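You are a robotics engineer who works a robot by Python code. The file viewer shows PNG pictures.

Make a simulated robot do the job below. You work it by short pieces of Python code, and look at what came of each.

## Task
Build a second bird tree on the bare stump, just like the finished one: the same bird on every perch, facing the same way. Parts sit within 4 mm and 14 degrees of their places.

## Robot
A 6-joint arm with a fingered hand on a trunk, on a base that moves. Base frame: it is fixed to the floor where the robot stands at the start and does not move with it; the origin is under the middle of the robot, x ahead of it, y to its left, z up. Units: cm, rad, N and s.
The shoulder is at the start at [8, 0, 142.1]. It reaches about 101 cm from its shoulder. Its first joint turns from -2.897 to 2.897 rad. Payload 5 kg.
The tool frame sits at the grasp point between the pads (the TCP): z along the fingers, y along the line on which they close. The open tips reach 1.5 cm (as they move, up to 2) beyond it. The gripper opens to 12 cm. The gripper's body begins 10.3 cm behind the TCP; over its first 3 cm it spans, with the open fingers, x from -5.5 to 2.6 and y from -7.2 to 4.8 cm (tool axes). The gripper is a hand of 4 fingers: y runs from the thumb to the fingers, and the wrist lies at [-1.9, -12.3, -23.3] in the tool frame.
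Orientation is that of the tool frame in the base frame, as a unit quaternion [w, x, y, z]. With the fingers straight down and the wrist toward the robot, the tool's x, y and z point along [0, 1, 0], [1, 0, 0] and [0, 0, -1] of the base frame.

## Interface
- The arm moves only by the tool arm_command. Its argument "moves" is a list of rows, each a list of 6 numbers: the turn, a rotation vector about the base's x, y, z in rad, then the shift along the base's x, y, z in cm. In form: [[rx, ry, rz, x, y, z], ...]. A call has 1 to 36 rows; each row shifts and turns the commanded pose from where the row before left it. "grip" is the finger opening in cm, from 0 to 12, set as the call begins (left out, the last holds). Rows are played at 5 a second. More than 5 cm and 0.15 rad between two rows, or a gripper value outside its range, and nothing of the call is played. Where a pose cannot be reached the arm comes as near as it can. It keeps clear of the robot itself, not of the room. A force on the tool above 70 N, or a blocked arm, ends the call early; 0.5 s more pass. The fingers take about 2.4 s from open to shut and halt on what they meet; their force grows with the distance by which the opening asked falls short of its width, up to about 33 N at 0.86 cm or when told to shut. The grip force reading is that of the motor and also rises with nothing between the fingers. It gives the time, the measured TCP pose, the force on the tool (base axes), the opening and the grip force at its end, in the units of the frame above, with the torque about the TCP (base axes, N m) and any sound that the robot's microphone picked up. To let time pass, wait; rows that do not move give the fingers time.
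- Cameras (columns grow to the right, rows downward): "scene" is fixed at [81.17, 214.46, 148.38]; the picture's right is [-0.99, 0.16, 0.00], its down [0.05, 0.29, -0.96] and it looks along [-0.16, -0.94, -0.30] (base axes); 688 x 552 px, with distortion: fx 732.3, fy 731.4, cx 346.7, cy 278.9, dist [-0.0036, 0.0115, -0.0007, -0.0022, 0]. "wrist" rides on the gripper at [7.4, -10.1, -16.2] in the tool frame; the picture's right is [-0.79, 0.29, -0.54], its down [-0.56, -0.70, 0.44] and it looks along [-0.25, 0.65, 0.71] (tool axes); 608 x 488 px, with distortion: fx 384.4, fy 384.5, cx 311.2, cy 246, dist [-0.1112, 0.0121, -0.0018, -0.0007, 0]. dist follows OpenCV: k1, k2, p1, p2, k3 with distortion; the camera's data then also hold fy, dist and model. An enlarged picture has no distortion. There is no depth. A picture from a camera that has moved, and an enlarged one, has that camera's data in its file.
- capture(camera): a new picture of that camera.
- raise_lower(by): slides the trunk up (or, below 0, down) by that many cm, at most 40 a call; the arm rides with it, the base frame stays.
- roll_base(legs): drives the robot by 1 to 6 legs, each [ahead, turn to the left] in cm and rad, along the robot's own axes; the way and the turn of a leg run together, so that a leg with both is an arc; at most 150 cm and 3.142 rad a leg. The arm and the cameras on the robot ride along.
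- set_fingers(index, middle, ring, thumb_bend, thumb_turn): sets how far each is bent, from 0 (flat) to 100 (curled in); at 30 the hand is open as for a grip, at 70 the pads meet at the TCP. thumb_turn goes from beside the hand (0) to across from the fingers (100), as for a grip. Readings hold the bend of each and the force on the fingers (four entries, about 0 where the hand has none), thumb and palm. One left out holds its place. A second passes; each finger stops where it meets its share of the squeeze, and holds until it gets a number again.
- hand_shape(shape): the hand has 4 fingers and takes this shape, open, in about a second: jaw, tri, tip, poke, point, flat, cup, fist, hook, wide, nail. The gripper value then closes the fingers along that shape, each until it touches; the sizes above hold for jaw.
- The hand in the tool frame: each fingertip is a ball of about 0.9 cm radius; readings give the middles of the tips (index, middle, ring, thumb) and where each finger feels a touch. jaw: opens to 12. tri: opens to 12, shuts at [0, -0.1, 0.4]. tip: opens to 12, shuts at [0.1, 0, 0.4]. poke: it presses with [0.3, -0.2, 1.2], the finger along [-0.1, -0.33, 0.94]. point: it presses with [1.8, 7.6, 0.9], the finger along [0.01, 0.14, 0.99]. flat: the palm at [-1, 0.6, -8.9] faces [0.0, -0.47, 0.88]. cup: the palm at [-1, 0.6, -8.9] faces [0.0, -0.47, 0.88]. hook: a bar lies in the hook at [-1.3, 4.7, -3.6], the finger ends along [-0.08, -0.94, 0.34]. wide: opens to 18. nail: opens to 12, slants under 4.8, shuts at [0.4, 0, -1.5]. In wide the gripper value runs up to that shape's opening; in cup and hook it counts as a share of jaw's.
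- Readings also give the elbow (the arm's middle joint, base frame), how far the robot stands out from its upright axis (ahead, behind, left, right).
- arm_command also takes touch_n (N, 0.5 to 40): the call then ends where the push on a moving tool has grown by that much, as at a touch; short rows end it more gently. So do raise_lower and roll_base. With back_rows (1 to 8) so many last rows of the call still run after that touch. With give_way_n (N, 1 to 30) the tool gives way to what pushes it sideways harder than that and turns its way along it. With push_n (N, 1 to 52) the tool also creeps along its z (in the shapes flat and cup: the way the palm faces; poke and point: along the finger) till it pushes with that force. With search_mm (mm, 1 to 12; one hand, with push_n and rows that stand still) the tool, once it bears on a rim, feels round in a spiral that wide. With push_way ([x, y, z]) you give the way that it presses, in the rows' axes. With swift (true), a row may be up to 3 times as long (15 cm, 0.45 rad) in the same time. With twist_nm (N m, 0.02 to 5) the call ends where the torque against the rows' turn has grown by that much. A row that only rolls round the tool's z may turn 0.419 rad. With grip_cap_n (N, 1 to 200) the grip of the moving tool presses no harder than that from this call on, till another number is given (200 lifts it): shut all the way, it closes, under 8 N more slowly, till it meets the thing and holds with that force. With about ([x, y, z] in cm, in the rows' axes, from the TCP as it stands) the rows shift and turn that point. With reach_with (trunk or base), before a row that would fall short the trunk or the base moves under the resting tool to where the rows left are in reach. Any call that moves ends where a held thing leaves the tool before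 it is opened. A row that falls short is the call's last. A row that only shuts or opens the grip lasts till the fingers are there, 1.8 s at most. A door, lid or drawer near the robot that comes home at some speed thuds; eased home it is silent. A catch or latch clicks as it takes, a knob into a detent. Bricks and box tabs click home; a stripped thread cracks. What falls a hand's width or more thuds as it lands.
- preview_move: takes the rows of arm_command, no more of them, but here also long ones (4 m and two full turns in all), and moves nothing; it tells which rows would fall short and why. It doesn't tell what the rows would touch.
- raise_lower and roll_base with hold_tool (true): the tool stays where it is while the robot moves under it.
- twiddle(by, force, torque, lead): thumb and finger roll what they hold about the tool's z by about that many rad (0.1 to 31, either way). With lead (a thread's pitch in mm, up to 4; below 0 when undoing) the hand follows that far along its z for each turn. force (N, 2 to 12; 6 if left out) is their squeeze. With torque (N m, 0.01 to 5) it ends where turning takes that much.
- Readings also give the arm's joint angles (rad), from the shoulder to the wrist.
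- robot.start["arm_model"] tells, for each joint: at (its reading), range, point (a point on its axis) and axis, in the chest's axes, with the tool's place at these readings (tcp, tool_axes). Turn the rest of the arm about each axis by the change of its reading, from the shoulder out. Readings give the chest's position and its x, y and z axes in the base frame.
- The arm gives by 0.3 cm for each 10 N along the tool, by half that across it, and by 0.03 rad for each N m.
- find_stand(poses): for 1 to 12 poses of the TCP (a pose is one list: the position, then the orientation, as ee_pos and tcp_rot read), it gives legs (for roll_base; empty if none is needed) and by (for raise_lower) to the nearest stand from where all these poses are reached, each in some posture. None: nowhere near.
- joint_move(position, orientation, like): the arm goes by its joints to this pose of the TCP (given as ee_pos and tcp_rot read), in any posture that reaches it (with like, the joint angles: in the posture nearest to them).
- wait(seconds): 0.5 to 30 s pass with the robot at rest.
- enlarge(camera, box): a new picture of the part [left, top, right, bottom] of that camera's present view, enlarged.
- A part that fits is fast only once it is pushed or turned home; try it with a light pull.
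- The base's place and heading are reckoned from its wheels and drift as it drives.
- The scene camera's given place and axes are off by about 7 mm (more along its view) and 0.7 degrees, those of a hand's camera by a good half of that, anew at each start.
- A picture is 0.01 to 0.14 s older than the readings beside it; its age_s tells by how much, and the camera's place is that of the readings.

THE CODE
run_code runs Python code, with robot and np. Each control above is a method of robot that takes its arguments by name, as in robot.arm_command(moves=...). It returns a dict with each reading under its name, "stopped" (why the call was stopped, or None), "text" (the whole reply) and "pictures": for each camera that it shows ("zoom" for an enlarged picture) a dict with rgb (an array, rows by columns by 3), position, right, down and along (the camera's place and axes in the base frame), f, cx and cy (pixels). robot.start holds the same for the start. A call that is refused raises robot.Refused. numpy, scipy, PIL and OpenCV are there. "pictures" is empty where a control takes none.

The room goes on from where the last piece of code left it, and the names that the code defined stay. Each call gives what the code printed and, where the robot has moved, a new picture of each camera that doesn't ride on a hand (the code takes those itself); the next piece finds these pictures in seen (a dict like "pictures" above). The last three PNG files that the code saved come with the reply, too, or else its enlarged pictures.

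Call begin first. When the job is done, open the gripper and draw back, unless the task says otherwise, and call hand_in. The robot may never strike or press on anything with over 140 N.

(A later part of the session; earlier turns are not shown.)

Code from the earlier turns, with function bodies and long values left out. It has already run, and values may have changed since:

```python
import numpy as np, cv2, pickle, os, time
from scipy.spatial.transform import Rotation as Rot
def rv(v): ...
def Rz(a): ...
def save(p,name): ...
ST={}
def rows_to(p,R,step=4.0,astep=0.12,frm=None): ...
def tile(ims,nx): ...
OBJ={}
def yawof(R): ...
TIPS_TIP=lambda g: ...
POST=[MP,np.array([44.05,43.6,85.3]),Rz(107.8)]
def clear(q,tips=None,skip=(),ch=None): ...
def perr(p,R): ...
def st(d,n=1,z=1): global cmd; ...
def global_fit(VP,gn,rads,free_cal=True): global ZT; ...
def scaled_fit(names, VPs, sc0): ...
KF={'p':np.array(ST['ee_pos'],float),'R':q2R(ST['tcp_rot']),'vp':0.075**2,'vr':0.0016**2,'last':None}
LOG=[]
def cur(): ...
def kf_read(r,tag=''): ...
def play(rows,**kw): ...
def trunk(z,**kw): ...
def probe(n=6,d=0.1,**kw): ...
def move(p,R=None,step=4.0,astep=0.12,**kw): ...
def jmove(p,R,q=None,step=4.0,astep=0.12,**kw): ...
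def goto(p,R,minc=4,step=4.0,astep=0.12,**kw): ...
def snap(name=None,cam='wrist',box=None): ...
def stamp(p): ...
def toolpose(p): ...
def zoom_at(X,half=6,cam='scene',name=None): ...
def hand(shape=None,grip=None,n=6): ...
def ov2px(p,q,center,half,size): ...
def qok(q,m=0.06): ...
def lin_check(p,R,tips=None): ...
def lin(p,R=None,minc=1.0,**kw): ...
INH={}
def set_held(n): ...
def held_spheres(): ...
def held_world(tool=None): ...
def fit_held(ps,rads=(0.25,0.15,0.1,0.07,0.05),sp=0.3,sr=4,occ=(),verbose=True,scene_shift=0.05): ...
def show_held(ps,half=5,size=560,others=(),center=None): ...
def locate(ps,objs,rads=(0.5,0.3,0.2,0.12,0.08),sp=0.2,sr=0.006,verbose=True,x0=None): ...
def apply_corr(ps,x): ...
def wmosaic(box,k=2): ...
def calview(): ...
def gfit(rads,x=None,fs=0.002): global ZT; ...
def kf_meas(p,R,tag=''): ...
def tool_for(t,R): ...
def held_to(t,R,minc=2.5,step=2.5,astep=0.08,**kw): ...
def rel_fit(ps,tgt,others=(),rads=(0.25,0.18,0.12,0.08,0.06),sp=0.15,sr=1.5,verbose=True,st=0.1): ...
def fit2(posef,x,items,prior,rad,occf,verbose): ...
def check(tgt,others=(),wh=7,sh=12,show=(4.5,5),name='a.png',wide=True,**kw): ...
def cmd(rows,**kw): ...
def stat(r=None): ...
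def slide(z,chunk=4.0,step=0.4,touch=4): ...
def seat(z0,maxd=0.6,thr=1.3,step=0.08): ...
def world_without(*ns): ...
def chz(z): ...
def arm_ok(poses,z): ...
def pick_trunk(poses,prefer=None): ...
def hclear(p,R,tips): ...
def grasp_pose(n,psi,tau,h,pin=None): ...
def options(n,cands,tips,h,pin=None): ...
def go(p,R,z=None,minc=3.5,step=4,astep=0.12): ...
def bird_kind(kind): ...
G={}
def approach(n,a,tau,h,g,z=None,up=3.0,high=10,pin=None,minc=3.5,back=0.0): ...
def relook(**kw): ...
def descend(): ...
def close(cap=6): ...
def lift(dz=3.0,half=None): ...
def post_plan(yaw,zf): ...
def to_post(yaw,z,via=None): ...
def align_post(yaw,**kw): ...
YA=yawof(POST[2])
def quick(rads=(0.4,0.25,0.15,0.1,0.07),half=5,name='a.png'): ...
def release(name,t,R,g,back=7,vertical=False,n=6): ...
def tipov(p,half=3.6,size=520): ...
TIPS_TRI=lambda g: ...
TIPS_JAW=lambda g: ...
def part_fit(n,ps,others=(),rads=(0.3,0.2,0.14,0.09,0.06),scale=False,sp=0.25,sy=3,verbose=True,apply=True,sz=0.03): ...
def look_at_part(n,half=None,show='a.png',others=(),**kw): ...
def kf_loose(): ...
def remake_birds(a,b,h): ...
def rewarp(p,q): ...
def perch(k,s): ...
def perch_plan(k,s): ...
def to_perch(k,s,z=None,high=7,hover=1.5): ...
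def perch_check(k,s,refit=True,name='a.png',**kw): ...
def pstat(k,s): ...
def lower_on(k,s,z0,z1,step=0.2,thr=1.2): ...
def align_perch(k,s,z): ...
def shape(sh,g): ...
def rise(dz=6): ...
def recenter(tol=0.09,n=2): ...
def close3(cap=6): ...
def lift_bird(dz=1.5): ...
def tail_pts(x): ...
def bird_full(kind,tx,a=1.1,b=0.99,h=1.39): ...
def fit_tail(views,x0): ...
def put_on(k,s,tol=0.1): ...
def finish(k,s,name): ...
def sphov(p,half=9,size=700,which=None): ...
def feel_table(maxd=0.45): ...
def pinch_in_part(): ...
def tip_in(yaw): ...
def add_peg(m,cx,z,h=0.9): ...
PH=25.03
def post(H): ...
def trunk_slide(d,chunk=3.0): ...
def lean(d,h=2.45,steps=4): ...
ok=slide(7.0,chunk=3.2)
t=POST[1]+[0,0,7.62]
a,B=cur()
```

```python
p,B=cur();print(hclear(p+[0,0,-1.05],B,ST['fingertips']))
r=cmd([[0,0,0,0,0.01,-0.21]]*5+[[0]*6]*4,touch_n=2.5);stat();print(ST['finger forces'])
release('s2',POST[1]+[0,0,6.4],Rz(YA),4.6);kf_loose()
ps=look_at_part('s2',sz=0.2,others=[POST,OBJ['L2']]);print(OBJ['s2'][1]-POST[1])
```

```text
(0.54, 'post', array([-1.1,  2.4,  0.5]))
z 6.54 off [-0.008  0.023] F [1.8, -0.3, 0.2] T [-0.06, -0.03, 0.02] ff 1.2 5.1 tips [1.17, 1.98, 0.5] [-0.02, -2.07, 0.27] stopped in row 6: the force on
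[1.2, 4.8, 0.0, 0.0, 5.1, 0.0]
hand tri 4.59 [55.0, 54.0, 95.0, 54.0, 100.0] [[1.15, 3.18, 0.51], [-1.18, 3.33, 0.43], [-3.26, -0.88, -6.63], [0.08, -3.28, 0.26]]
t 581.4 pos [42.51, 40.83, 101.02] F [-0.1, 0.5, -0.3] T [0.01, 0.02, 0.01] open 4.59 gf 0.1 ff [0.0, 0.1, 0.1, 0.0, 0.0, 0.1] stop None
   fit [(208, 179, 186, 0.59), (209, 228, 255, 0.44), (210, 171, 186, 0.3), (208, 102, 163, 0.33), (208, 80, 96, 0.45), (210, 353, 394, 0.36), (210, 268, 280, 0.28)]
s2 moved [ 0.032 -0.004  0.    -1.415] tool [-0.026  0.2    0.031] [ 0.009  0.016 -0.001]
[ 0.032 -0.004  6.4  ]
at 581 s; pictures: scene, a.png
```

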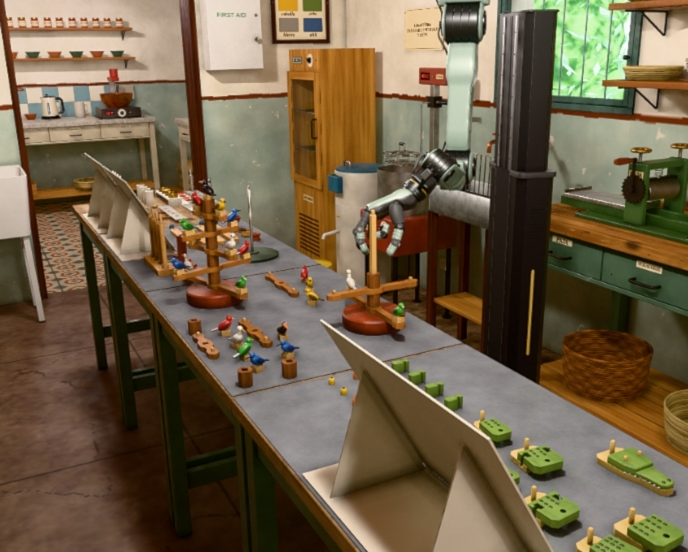

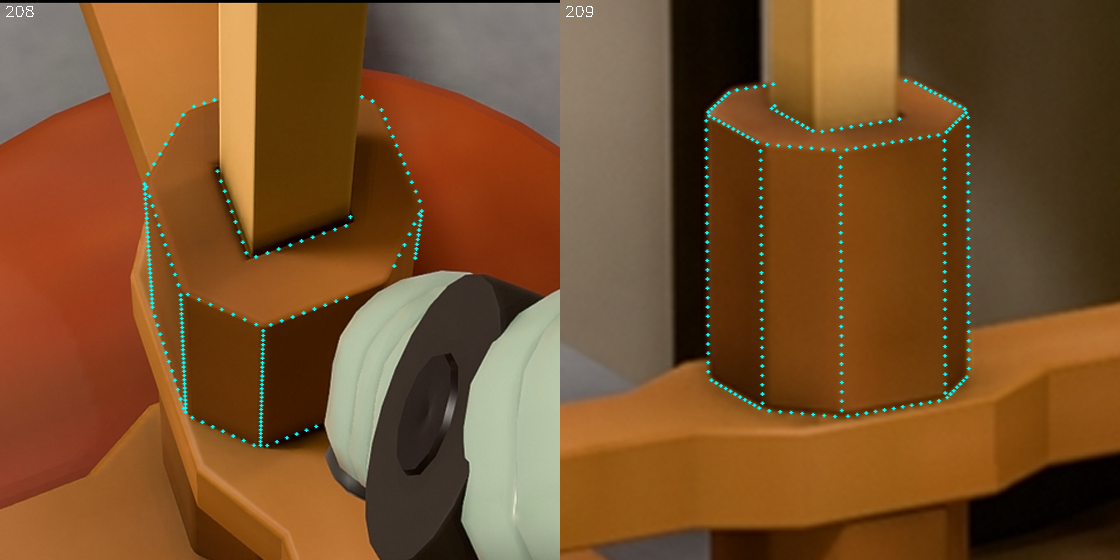

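```python
p,B=cur();print(clear(ST['joint angles']))
lin(p-B[:,2]*8-Rz(yawof(B))[:,0]*2,step=2,minc=0.3);print(clear(ST['joint angles']))
lin(cur()[0]+[0,-5,3],step=2.5,minc=1);print(clear(ST['joint angles']))
shape('tip',4.0)
options('L3',[(0,29),(0,25)],TIPS_TIP(4.0),1.47)
```

```text
(1.9466216437058885, 'parts')
(6.331098502867192, 'parts')
(11.246966752572375, 'parts')
hand tip 3.78 [56.0, 93.0, 95.0, 57.0, 100.0] [[0.03, 2.9, 0.5], [-1.16, -0.46, -5.63], [-3.24, -0.84, -6.49], [0.0, -3.1, 0.4]]
L3 a 0 psi 107 tau 29 hand (1.55, 'red2') [ 0.1 -4.2 -1.7] trunk (155.7, 14.8, np.float64(0.47))
L3 a 0 psi 107 tau 25 hand (1.56, 'red2') [ 0.1 -4.2 -1.7] trunk (155.7, 14.7, np.float64(0.57))
at 589 s; pictures: scene
```

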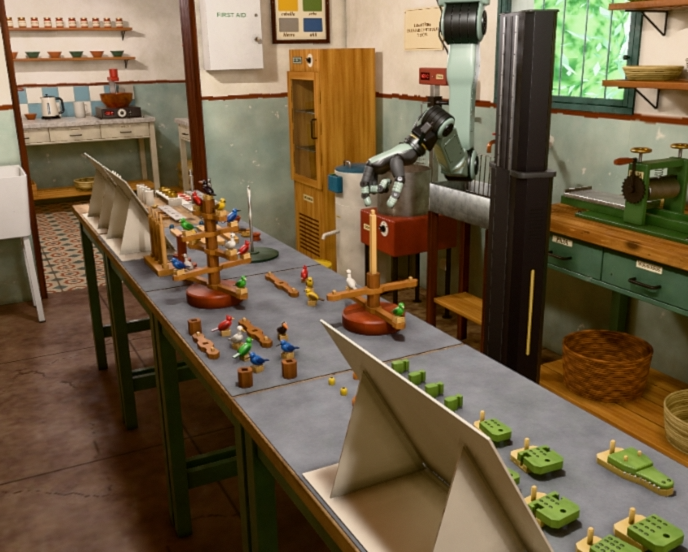

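```python
ps=approach('L3',0,29,1.47,4.0,up=3,high=12)
```

```text
way down (2.2235036487891877, 'parts')
   fit [(211, 168, 179, 0.39), (212, 352, 366, 0.34)]
L3 moved [0.037 0.099 0.003 0.036] tool [ 0.115 -0.09   0.081] [ 0.008 -0.008 -0.04 ]
at 597 s; pictures: scene, a.png
```

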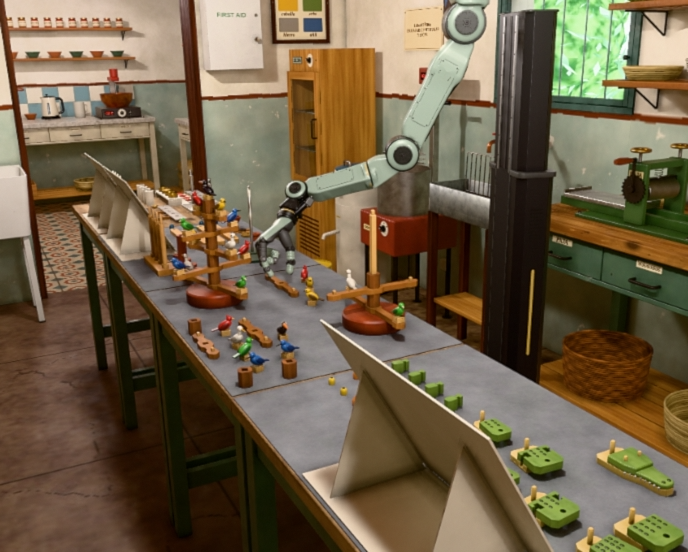

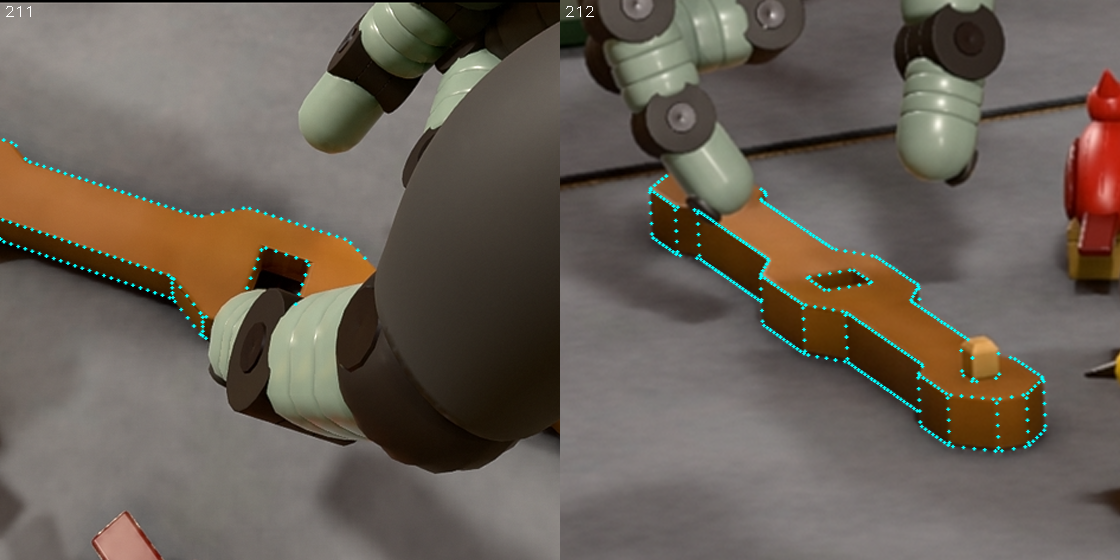

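```python
hand(grip=4.0,n=3)
G['h']=1.6;descend();recenter(0.06);feel_table()
nm=G['n'];look_at_part(nm,show='b.png',sp=0.04,sy=0.7,rads=(0.22,0.15,0.1,0.06));p,R=grasp_pose(nm,yawof(OBJ[nm][2])+G['a'],G['tau'],G['h'],G['pin']);print(R.T@(cur()[0]-p))
```

```text
hand tip 3.78 [56.0, 93.0, 95.0, 57.0, 100.0] [[0.03, 2.9, 0.5], [-1.16, -0.46, -5.63], [-3.24, -0.84, -6.49], [0.0, -3.1, 0.4]]
hand clearance (1.51, 'red2', array([ 0.1, -4.3, -1.7]))
t 600.0 pos [64.54, 7.36, 83.66] F [-0.3, 0.2, 0.2] T [0.02, -0.02, 0.02] open 3.78 gf 0.1 ff [0.0, 0.0, 0.0, 0.0, 0.0, 0.0] stop None
   fit [(213, 185, 198, 0.38), (214, 272, 279, 0.34)]
L3 moved [ 0.013 -0.006  0.     0.117] tool [-0.036  0.062 -0.1  ] [ 0.004 -0.006 -0.031]
grasp error (tool axes) [ 0.021 -0.027  0.134] z -0.11
   fit [(215, 185, 202, 0.4), (216, 275, 281, 0.33)]
L3 moved [-0.009  0.004  0.    -0.162] tool [-0.065 -0.02  -0.035] [-0.03  -0.015  0.037]
grasp error (tool axes) [-0.021 -0.064  0.057] z -0.06
touch at pinch height 1.24 [0.0, 0.0, 0.0, 0.0, 1.1, 0.1]
grip height 1.30
   fit [(217, 184, 198, 0.38), (218, 279, 286, 0.35)]
L3 moved [ 0.001 -0.01  -0.006  0.131] tool [0.104 0.061 0.117] [ 0.011 -0.001 -0.033]
[ 0.091  0.119 -0.089]
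at 606 s; pictures: scene, b.png
```

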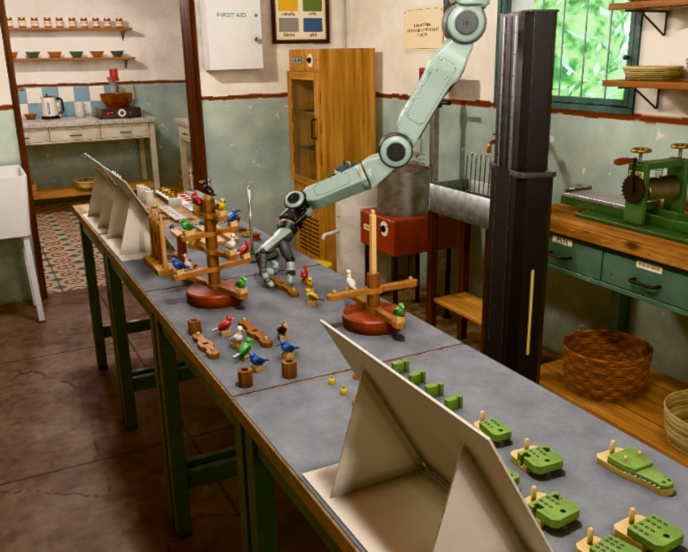

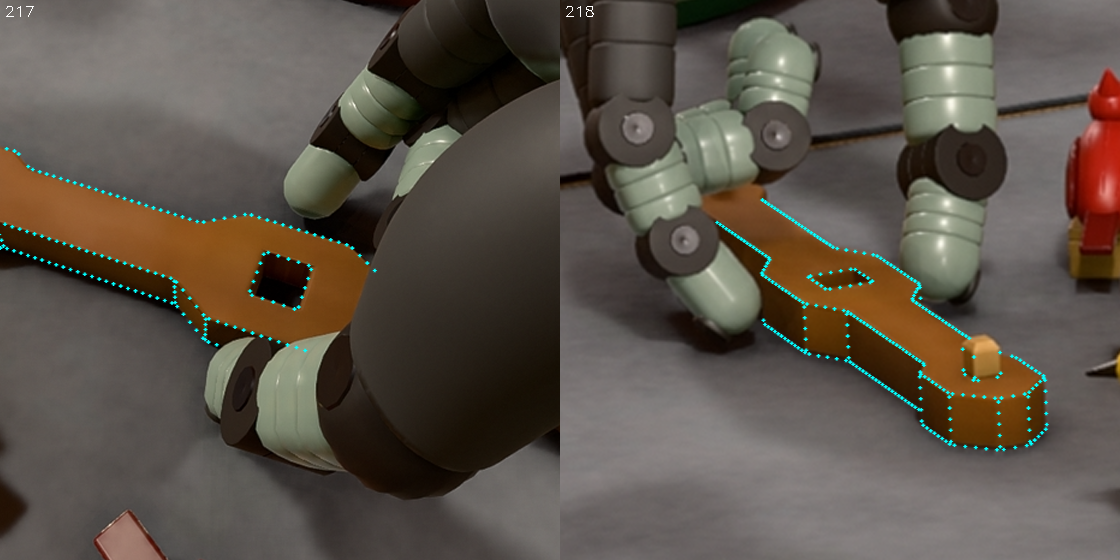

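```python
close(6);ps=lift(2);print(pinch_in_part())
```

```text
t 608.7 pos [64.6, 7.26, 83.6] F [-0.3, -0.3, 0.6] T [0.02, 0.01, 0.0] open 2.74 gf 6.0 ff [6.1, 0.1, 0.0, 0.0, 6.1, 0.1] stop None
[[0.14, 2.45, 0.5], [-1.08, -0.32, -6.97], [-3.3, -0.59, -7.77], [-0.01, -2.3, 0.39]] [[0.14, 1.71, 0.53], None, None, [0.02, -1.45, 0.41]]
t 611.0 pos [64.57, 7.24, 85.6] F [-0.2, 0.2, -0.7] T [-0.03, -0.03, -0.01] open 2.74 gf 5.9 ff [6.1, 0.0, 0.0, 0.1, 6.1, 0.1] stop None
[[0.14, 2.45, 0.5], [-1.08, -0.32, -6.97], [-3.3, -0.59, -7.77], [-0.01, -2.3, 0.39]] [[0.11, 1.77, 0.52], None, None, [0.01, -1.54, 0.33]]
   fit [(219, 39, 135, 0.97), (220, 188, 253, 0.45), (221, 101, 234, 0.49)]
held: change [-0.051 -0.025  0.076 -0.377 -1.012 -1.906] scene shift [ 0.293 -0.064  0.121] | in tool [-0.732 -0.159  1.744] | world [64.399  7.434 83.774] yaw 108.95 tilt [-1.476  0.568]
[array([ 0.057, -1.966,  1.435]), array([-0.027,  1.344,  1.628])]
at 611 s; pictures: scene, a.png
```

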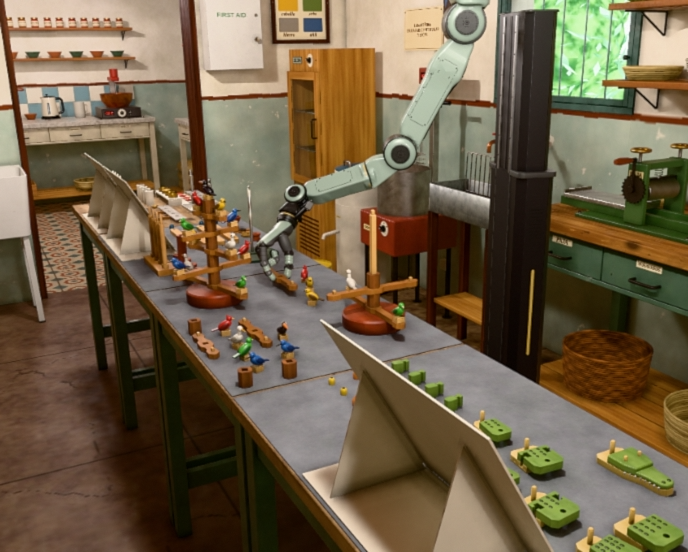

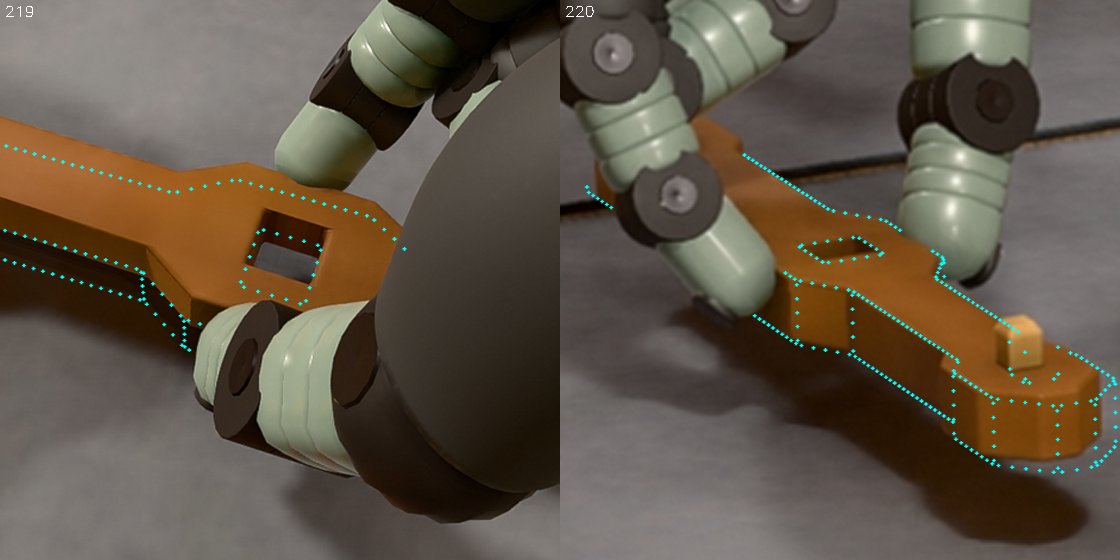

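```python
INH['t']=INH['t0']+[0,0.25,-0.1];INH['R']=INH['R0'].copy()
fit_held(ps,rads=(0.4,0.3,0.2,0.14,0.1,0.06),scene_shift=0.08,sr=5,sp=0.4,occ=list(OBJ.values()));save(tile(show_held(ps[:2],5.6,560),2),'a.png');print(pinch_in_part())
```

```text
fit [(219, 133, 135, 0.46), (220, 243, 251, 0.39), (221, 220, 228, 0.24)]
held: change [0.044 0.067 0.03  0.149 0.142 0.019] scene shift [ 0.045 -0.022  0.037] | in tool [-0.619  0.158  1.609] | world [64.692  7.559 83.947] yaw 107.53 tilt [ 0.205 -0.097]
[array([ 0.104, -1.611,  1.306]), array([-0.06 ,  1.699,  1.423])]
at 611 s; pictures: a.png
```

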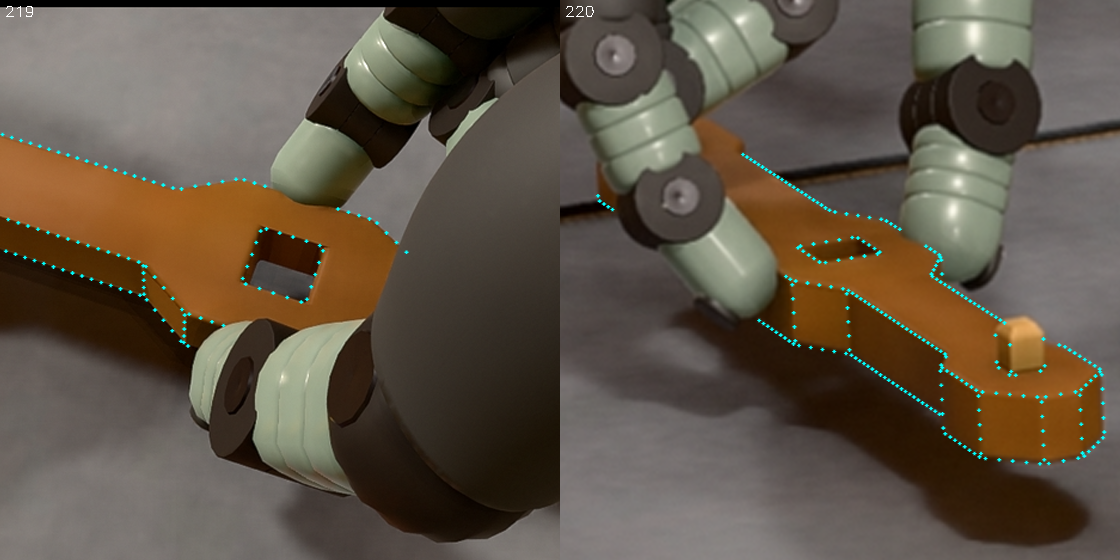

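```python
o=post_plan(YA,10.0)
lin(cur()[0]+[0,0,4],step=1.5,minc=0.3);ps=quick(half=7);print(pinch_in_part(),ST['finger forces'])
```

```text
hand [(4.43, 'post'), (1.34, 'post'), (0.75, 'post'), (0.78, 'post'), (0.77, 'post'), (0.63, 's2')]
trunk (155.7, 13.3, np.float64(0.38))
   fit [(222, 131, 132, 0.62), (223, 243, 250, 0.4)]
held: change [-0.007 -0.002 -0.018 -0.289 -0.023 -0.156] scene shift [-0.099 -0.008  0.041] | in tool [-0.627  0.162  1.591] | world [64.695  7.541 87.954] yaw 107.51 tilt [-0.087 -0.178]
[array([ 0.1  , -1.515,  1.321]), array([-0.031,  1.645,  1.394])] [6.1, 0.0, 0.0, 0.0, 6.1, 0.1]
at 612 s; pictures: scene, a.png
```

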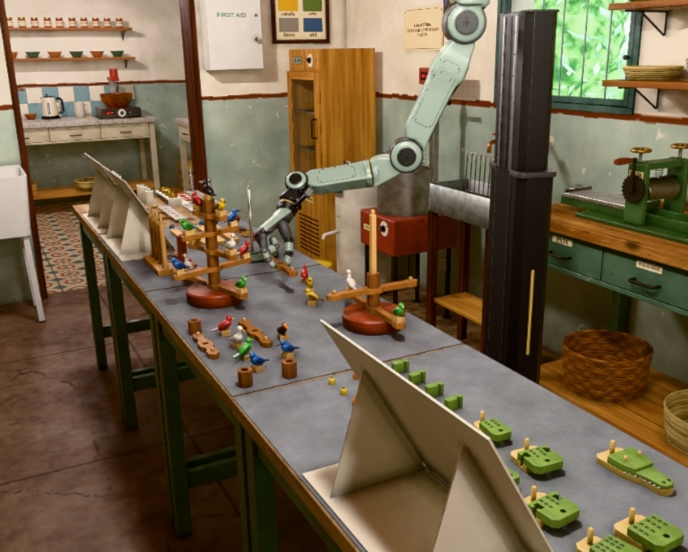

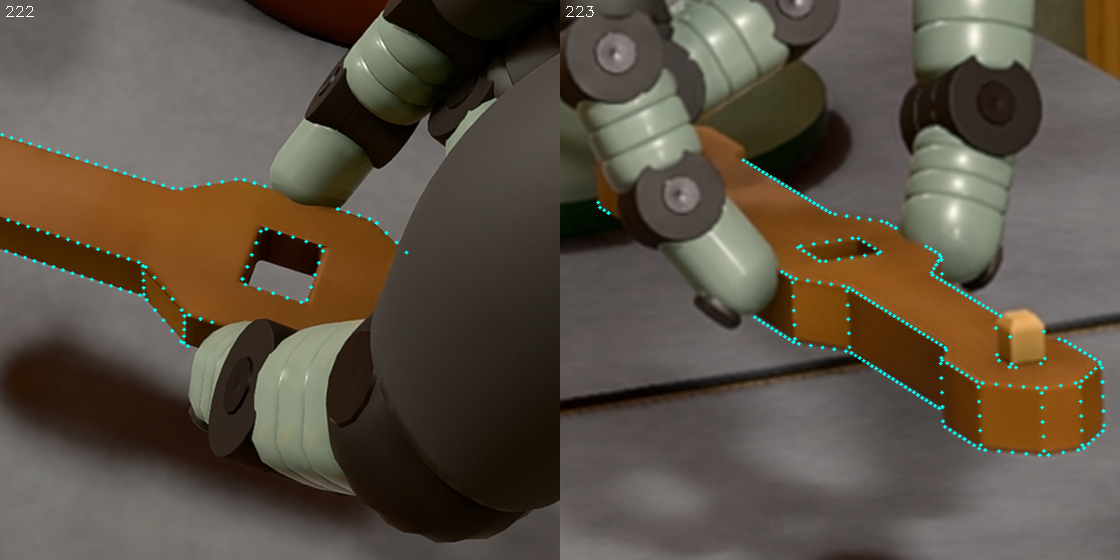

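```python
to_post(YA,155.7);ps=align_post(YA)
```

```text
fit [(224, 113, 114, 0.64), (225, 251, 271, 0.54), (226, 221, 227, 0.34), (224, 39, 39, 0.14), (225, 197, 202, 0.4), (226, 221, 287, 0.44)]
in-hand change [ 0.024 -0.012 -0.029  0.132 -0.148  0.114] tool [-0.221  0.227  0.193] [0.081 0.001 0.065] scene [ 0.084 -0.014  0.001] 
 held at [ 43.843  43.931 112.564] yaw 107.49 tilt [0.037 0.099]
offset [-0.292  0.281 27.071]
at 621 s; pictures: scene, a.png
```

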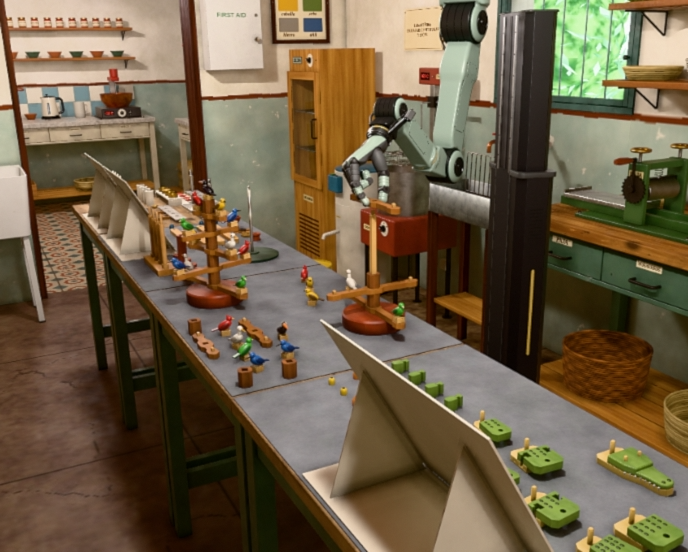

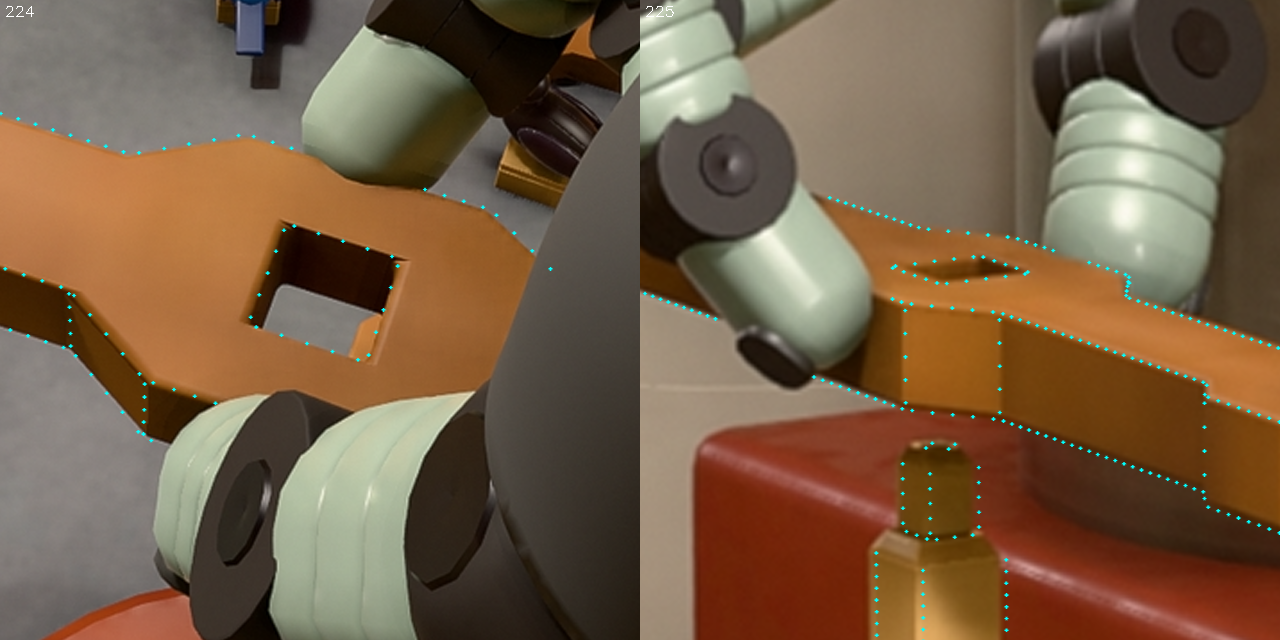

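```python
held_to(POST[1]+[0,0,PH+1.5],YA,minc=None,step=0.4);ps=align_post(YA,name='b.png')
e=held_world()[0]-POST[1]
if np.linalg.norm(e[:2])<0.2: ps=tip_in(YA)
```

```text
fit [(227, 114, 115, 0.63), (228, 267, 281, 0.54), (229, 220, 228, 0.33), (227, 52, 52, 0.16), (228, 197, 207, 0.4), (229, 229, 298, 0.32)]
in-hand change [-0.029  0.032  0.065  0.028 -0.138  0.143] tool [0.01  0.044 0.016] [-0.038 -0.024 -0.014] scene [ 0.086 -0.014 -0.018] 
 held at [ 44.179  43.702 111.962] yaw 107.23 tilt [0.015 0.205]
offset [ 0.044  0.052 26.469]
  KF jump [ 0.414 -0.29  -0.172]
z 25.06 off [ 0.412 -0.289] F [0.1, 0.2, -0.6] T [0.02, -0.01, -0.02] ff 6.1 6.0 tips [0.14, 2.45, 0.5] [-0.01, -2.3, 0.39] 
   fit [(230, 95, 97, 0.87), (231, 255, 270, 0.53), (232, 219, 227, 0.36), (230, 17, 19, 0.88), (231, 191, 210, 0.41), (232, 224, 292, 0.53)]
in-hand change [ 0.01  -0.016 -0.027  0.054 -0.003  0.045] tool [-0.269  0.139  0.151] [-0.152 -0.037 -0.013] scene [ 0.08  -0.024  0.037] 
 held at [ 44.272  43.487 110.676] yaw 107.32 tilt [0.016 0.198]
offset [ 0.138 -0.163 25.183]
at 624 s; pictures: scene, b.png, a.png
```

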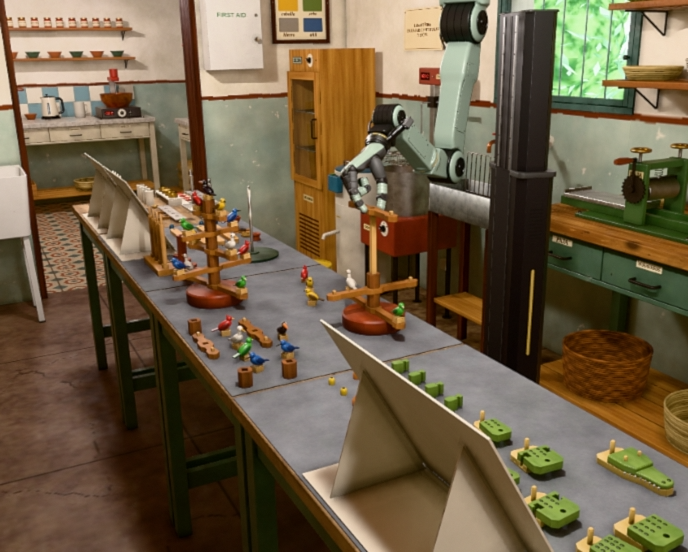

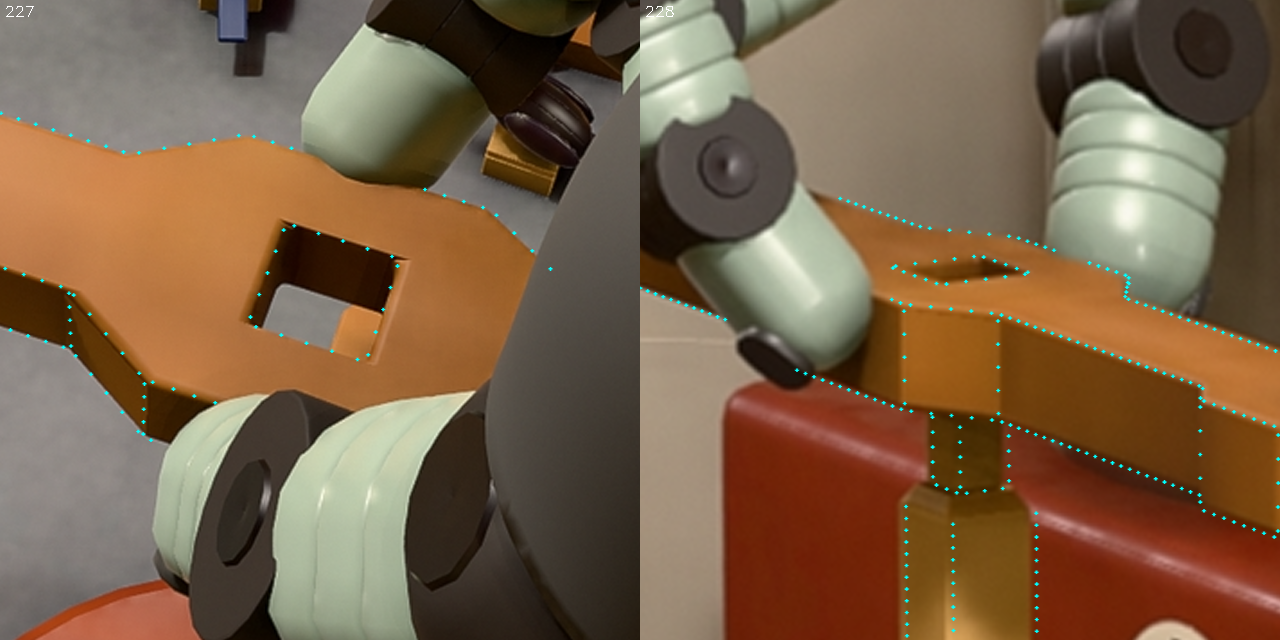

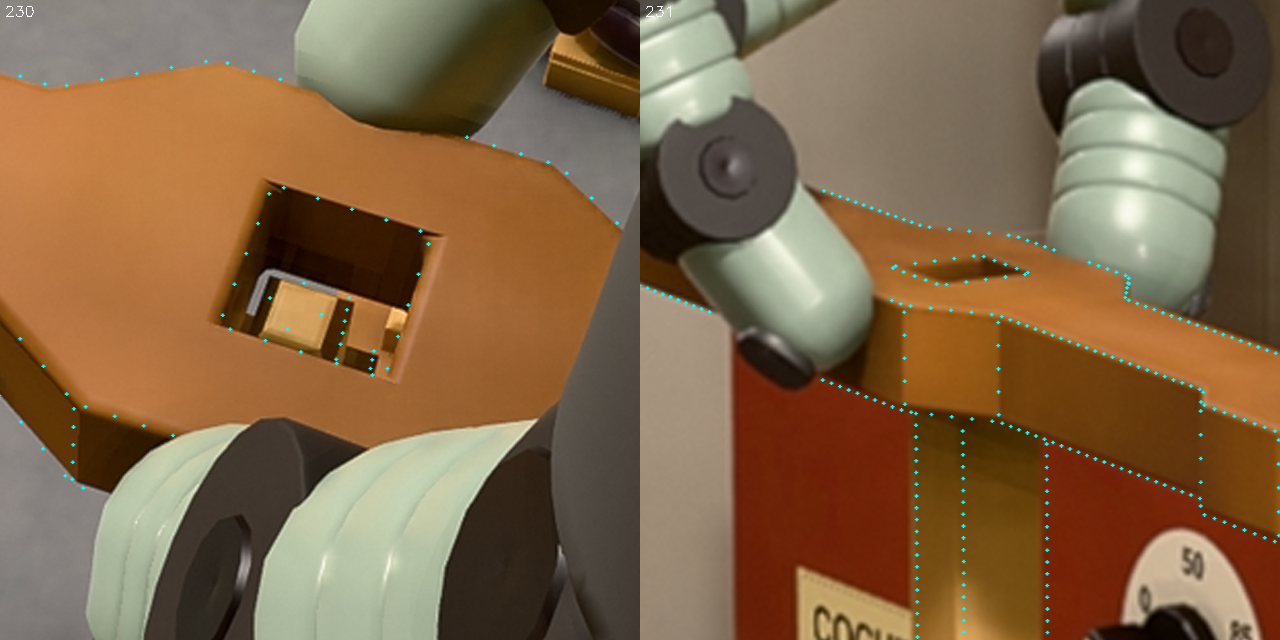

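```python
def kf_meas(p,R,tag=''):
    e=p-KF['p'];w=Rot.from_matrix(R@KF['R'].T).as_rotvec();LOG.append((ST.get('t'),tag,e,w,np.sqrt(KF['vp'])))
    if np.linalg.norm(e)>5*np.sqrt(KF['vp']+.08**2)+0.45: print('  KF jump',e);KF['vp']+=1.0
    if np.linalg.norm(w)>5*np.sqrt(KF['vr']+.0018**2)+0.007: print('  KF rot jump',np.degrees(w));KF['vr']+=1e-3
    k=KF['vp']/(KF['vp']+0.08**2);KF['p']=KF['p']+k*e;KF['vp']*=1-k
    k=KF['vr']/(KF['vr']+0.0018**2);KF['R']=rv(k*w)@KF['R'];KF['vr']*=1-k
for i in range(2):
    ps=check([POST],wh=5,show=(2.5,4),sr=2,st=0.2,others=[OBJ[k] for k in ('L1','L2','s2','s1')]);print('offset',held_world()[0]-POST[1])
```

```text
fit [(233, 96, 98, 0.87), (234, 262, 276, 0.51), (235, 220, 228, 0.33), (233, 19, 19, 0.41), (234, 192, 211, 0.39), (235, 93, 93, 0.42)]
in-hand change [-0.012  0.013  0.027 -0.072  0.066 -0.023] tool [-0.01   0.036  0.076] [-0.086 -0.044 -0.03 ] scene [ 0.079 -0.018  0.004] 
 held at [ 44.276  43.527 110.723] yaw 107.27 tilt [-0.079  0.199]
offset [ 0.142 -0.123 25.229]
   fit [(236, 95, 97, 0.86), (237, 263, 278, 0.5), (238, 218, 227, 0.34), (236, 18, 18, 0.27), (237, 193, 211, 0.39), (238, 99, 99, 0.41)]
in-hand change [-0.006  0.005  0.008  0.038  0.047 -0.005] tool [-0.008  0.005  0.015] [-0.047 -0.02  -0.031] scene [ 0.079 -0.017  0.   ] 
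 held at [ 44.274  43.532 110.727] yaw 107.26 tilt [-0.055  0.211]
offset [ 0.139 -0.118 25.234]
at 624 s; pictures: a.png
```

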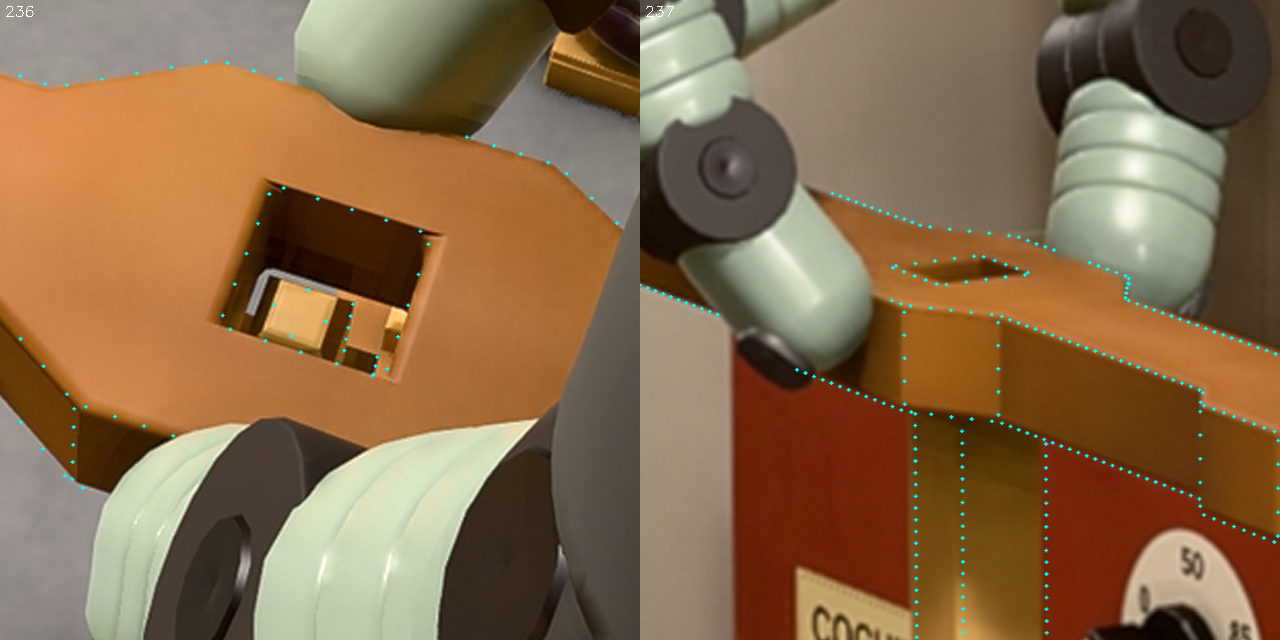

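```python
def thread(yaw,n=3,tol=0.09):
    oth=[o for k,o in OBJ.items() if np.linalg.norm(o[1][:2]-POST[1][:2])<14 and k!='post']
    for i in range(4):
        e=held_world()[0]-POST[1]
        if np.linalg.norm(e[:2])<tol: break
        cmd([[0,0,0,-e[0]*0.85,-e[1]*0.85,0],[0]*6,[0]*6]);ps=check([POST],wh=5,show=(2.5,4),sr=2,st=0.15,others=oth,name='b.png',verbose=False);print('offset',held_world()[0]-POST[1])
    else: return False
    for i in range(n):
        r=cmd([[0,0,0,0,0,-0.25]]*4+[[0]*6]*3,touch_n=3);stat()
        if r['stopped'] or r['mean force'][2]>1.5: break
    ps=check([POST],wh=5,show=(3.5,4),sr=2,others=oth);print('offset',held_world()[0]-POST[1]);return not r['stopped']
thread(YA)
```

```text
offset [-0.043  0.049 25.193]
z 24.19 off [-0.041  0.046] F [1.44, 0.33, 0.37] T [-0.03, -0.03, 0.0] ff 7.0 5.2 tips [0.14, 2.45, 0.5] [-0.02, -2.2, 0.39] 
z 23.19 off [-0.039  0.044] F [0.14, -0.02, -0.46] T [0.01, 0.0, -0.02] ff 6.0 6.0 tips [0.14, 2.45, 0.5] [-0.02, -2.2, 0.39] 
z 22.18 off [-0.036  0.04 ] F [0.12, 0.06, -0.17] T [0.01, 0.01, 0.02] ff 6.0 6.0 tips [0.14, 2.45, 0.5] [-0.05, -2.24, 0.23] 
   fit [(242, 88, 90, 0.63), (243, 245, 258, 0.56), (244, 210, 219, 0.34), (242, 68, 69, 0.43), (243, 234, 261, 0.36), (244, 92, 95, 0.5)]
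in-hand change [-0.015  0.03  -0.013  0.37   0.073  0.096] tool [-0.037 -0.063 -0.022] [-0.065 -0.01   0.006] scene [ 0.083 -0.015 -0.004] 
 held at [ 44.093  43.611 107.656] yaw 107.28 tilt [0.31  0.346]
offset [-0.042 -0.039 22.162]
at 629 s; pictures: scene, b.png, a.png
```

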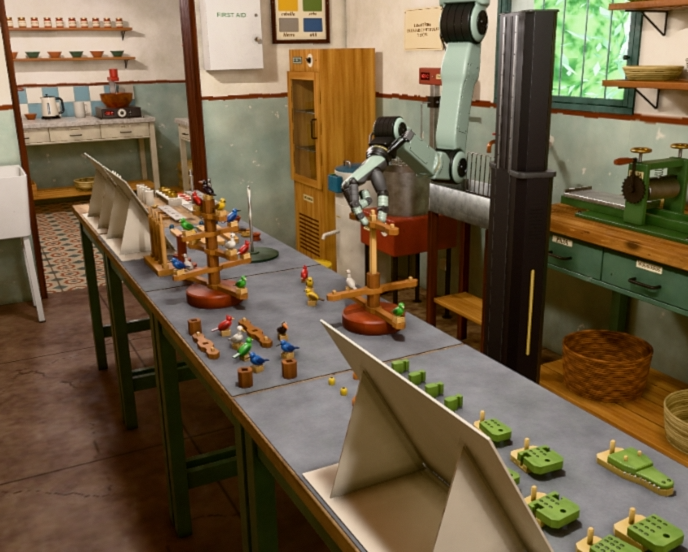

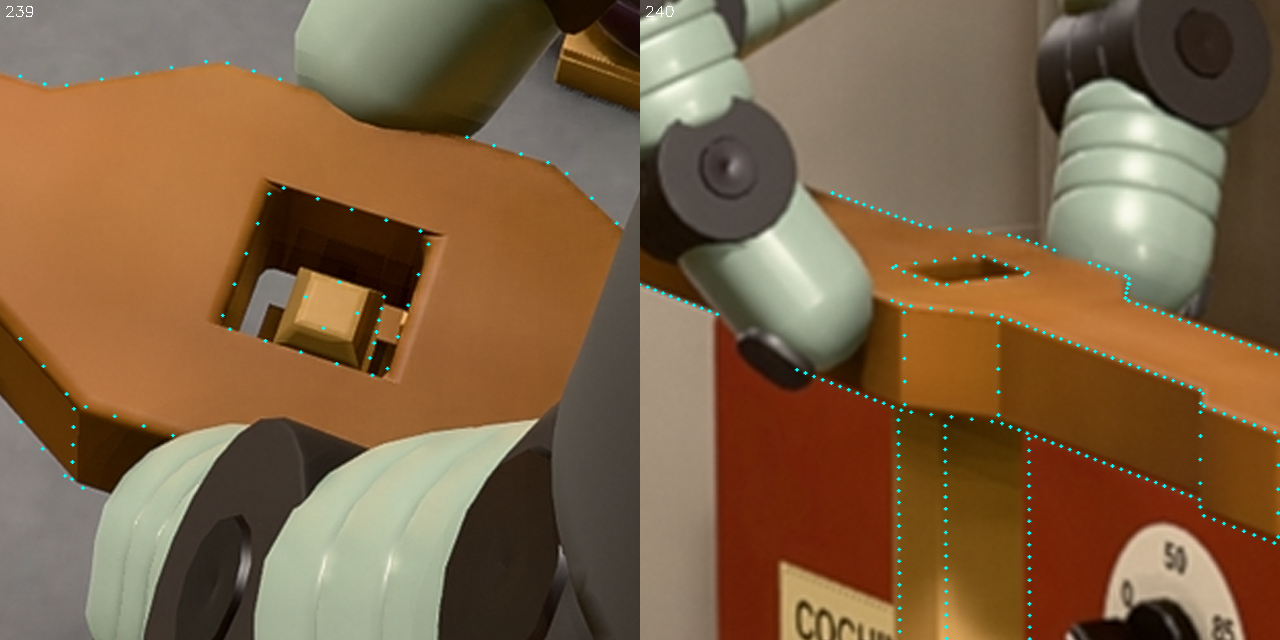

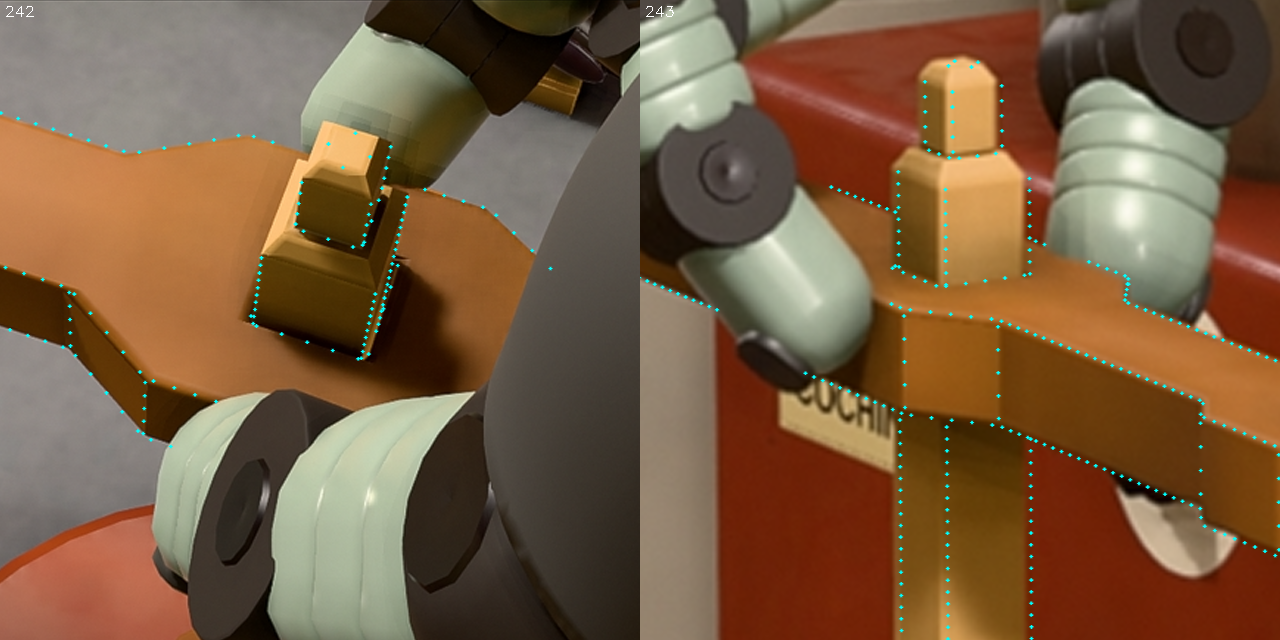

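```python
def tree_objs(): return [o for k,o in OBJ.items() if np.linalg.norm(o[1][:2]-POST[1][:2])<14 and k!='post' and o[1][2]>POST[1][2]-0.5]
ok=slide(10.6,chunk=3.0)
ps=check([POST],others=tree_objs(),wh=6,show=(3.5,4),sr=3,sp=0.2);print(ok,held_world()[0]-POST[1])
```

```text
z 19.16 off [-0.038 -0.042] F [0.55, 0.25, -0.36] T [-0.01, 0.0, 0.03] ff 6.1 5.9 tips [0.14, 2.45, 0.5] [-0.05, -2.24, 0.23] 
z 16.15 off [-0.034 -0.045] F [0.7, 0.15, -0.25] T [-0.01, 0.0, -0.02] ff 6.3 6.0 tips [0.14, 2.45, 0.5] [-0.05, -2.24, 0.23] 
z 13.15 off [-0.028 -0.048] F [0.16, -0.83, -0.01] T [0.0, -0.01, 0.04] ff 5.7 5.4 tips [0.14, 2.45, 0.5] [0.05, -2.27, 0.33] 
z 10.60 off [-0.017 -0.049] F [0.17, 0.06, -0.74] T [0.0, 0.03, 0.01] ff 5.7 5.6 tips [0.14, 2.45, 0.5] [0.15, -2.3, 0.32] 
   fit [(245, 100, 102, 0.66), (246, 242, 258, 0.52), (247, 212, 219, 0.34), (245, 123, 124, 0.38), (246, 209, 209, 0.36), (247, 281, 284, 0.25)]
in-hand change [ 0.048 -0.03  -0.048  0.614  0.312  1.078] tool [ 0.019  0.057 -0.116] [0.059 0.048 0.039] scene [ 0.079 -0.014 -0.   ] 
 held at [44.084 43.665 96.032] yaw 106.64 tilt [1.474 0.254]
True [-0.05   0.015 10.539]
at 638 s; pictures: scene, a.png
```

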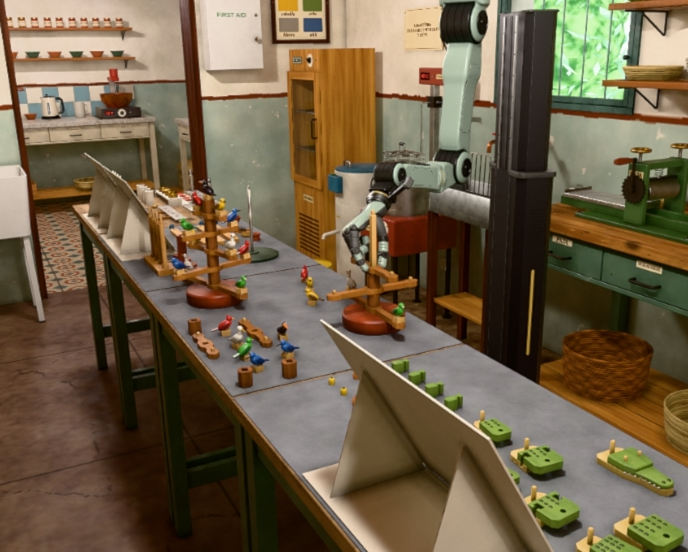

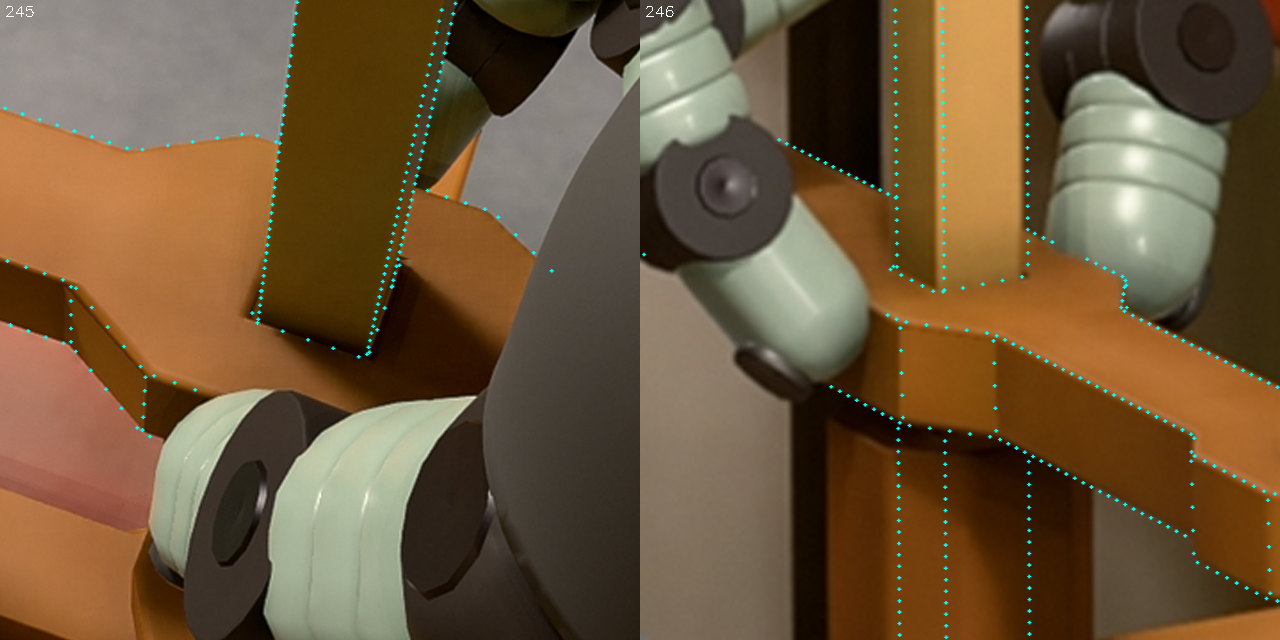

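```python
cmd([[0,0,0,0,0,-0.15]]*2+[[0]*6]*3);seat(0,maxd=0.4,thr=1.0)
release('L3',POST[1]+[0,0,10.0],Rz(YA),4.6);kf_loose()
ps=look_at_part('L3',sz=0.2,others=[POST,OBJ['L2']]);print(OBJ['L3'][1]-POST[1],yawof(OBJ['L3'][2]))
```

```text
z 10.16 off [-0.047  0.01 ] F [0.15, -0.27, -0.5] T [-0.01, 0.01, 0.0] ff 5.4 5.4 tips [0.14, 2.45, 0.5] [0.02, -2.27, 0.37] 
z 10.08 off [-0.044  0.008] F [0.36, -0.05, -0.21] T [0.02, 0.0, -0.03] ff 5.3 5.4 tips [0.14, 2.45, 0.5] [0.02, -2.27, 0.37] 
z 10.00 off [-0.041  0.006] F [-0.08, 0.12, 1.97] T [0.03, 0.0, -0.03] ff 6.2 6.3 tips [0.14, 2.45, 0.5] [0.0, -2.26, 0.28] 
hand tip 4.55 [54.0, 93.0, 95.0, 55.0, 100.0] [[-0.03, 3.2, 0.48], [-1.11, -0.37, -5.57], [-3.32, -0.86, -6.6], [0.05, -3.21, 0.42]]
t 648.3 pos [45.11, 39.9, 103.79] F [-0.6, -0.8, 0.1] T [0.0, -0.01, -0.05] open 4.55 gf 0.0 ff [0.0, 0.0, 0.1, 0.0, 0.0, 0.1] stop None
   fit [(248, 189, 206, 0.37), (249, 353, 374, 0.56), (250, 213, 224, 0.21), (248, 226, 245, 0.35), (248, 208, 236, 0.42), (250, 295, 320, 0.29), (250, 230, 251, 0.41)]
L3 moved [-0.01  -0.013  0.016 -0.329] tool [-0.169  0.221  0.105] [-0.162 -0.068  0.007]
[-0.01  -0.013 10.016] 107.04558620915115
at 648 s; pictures: scene, a.png
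```

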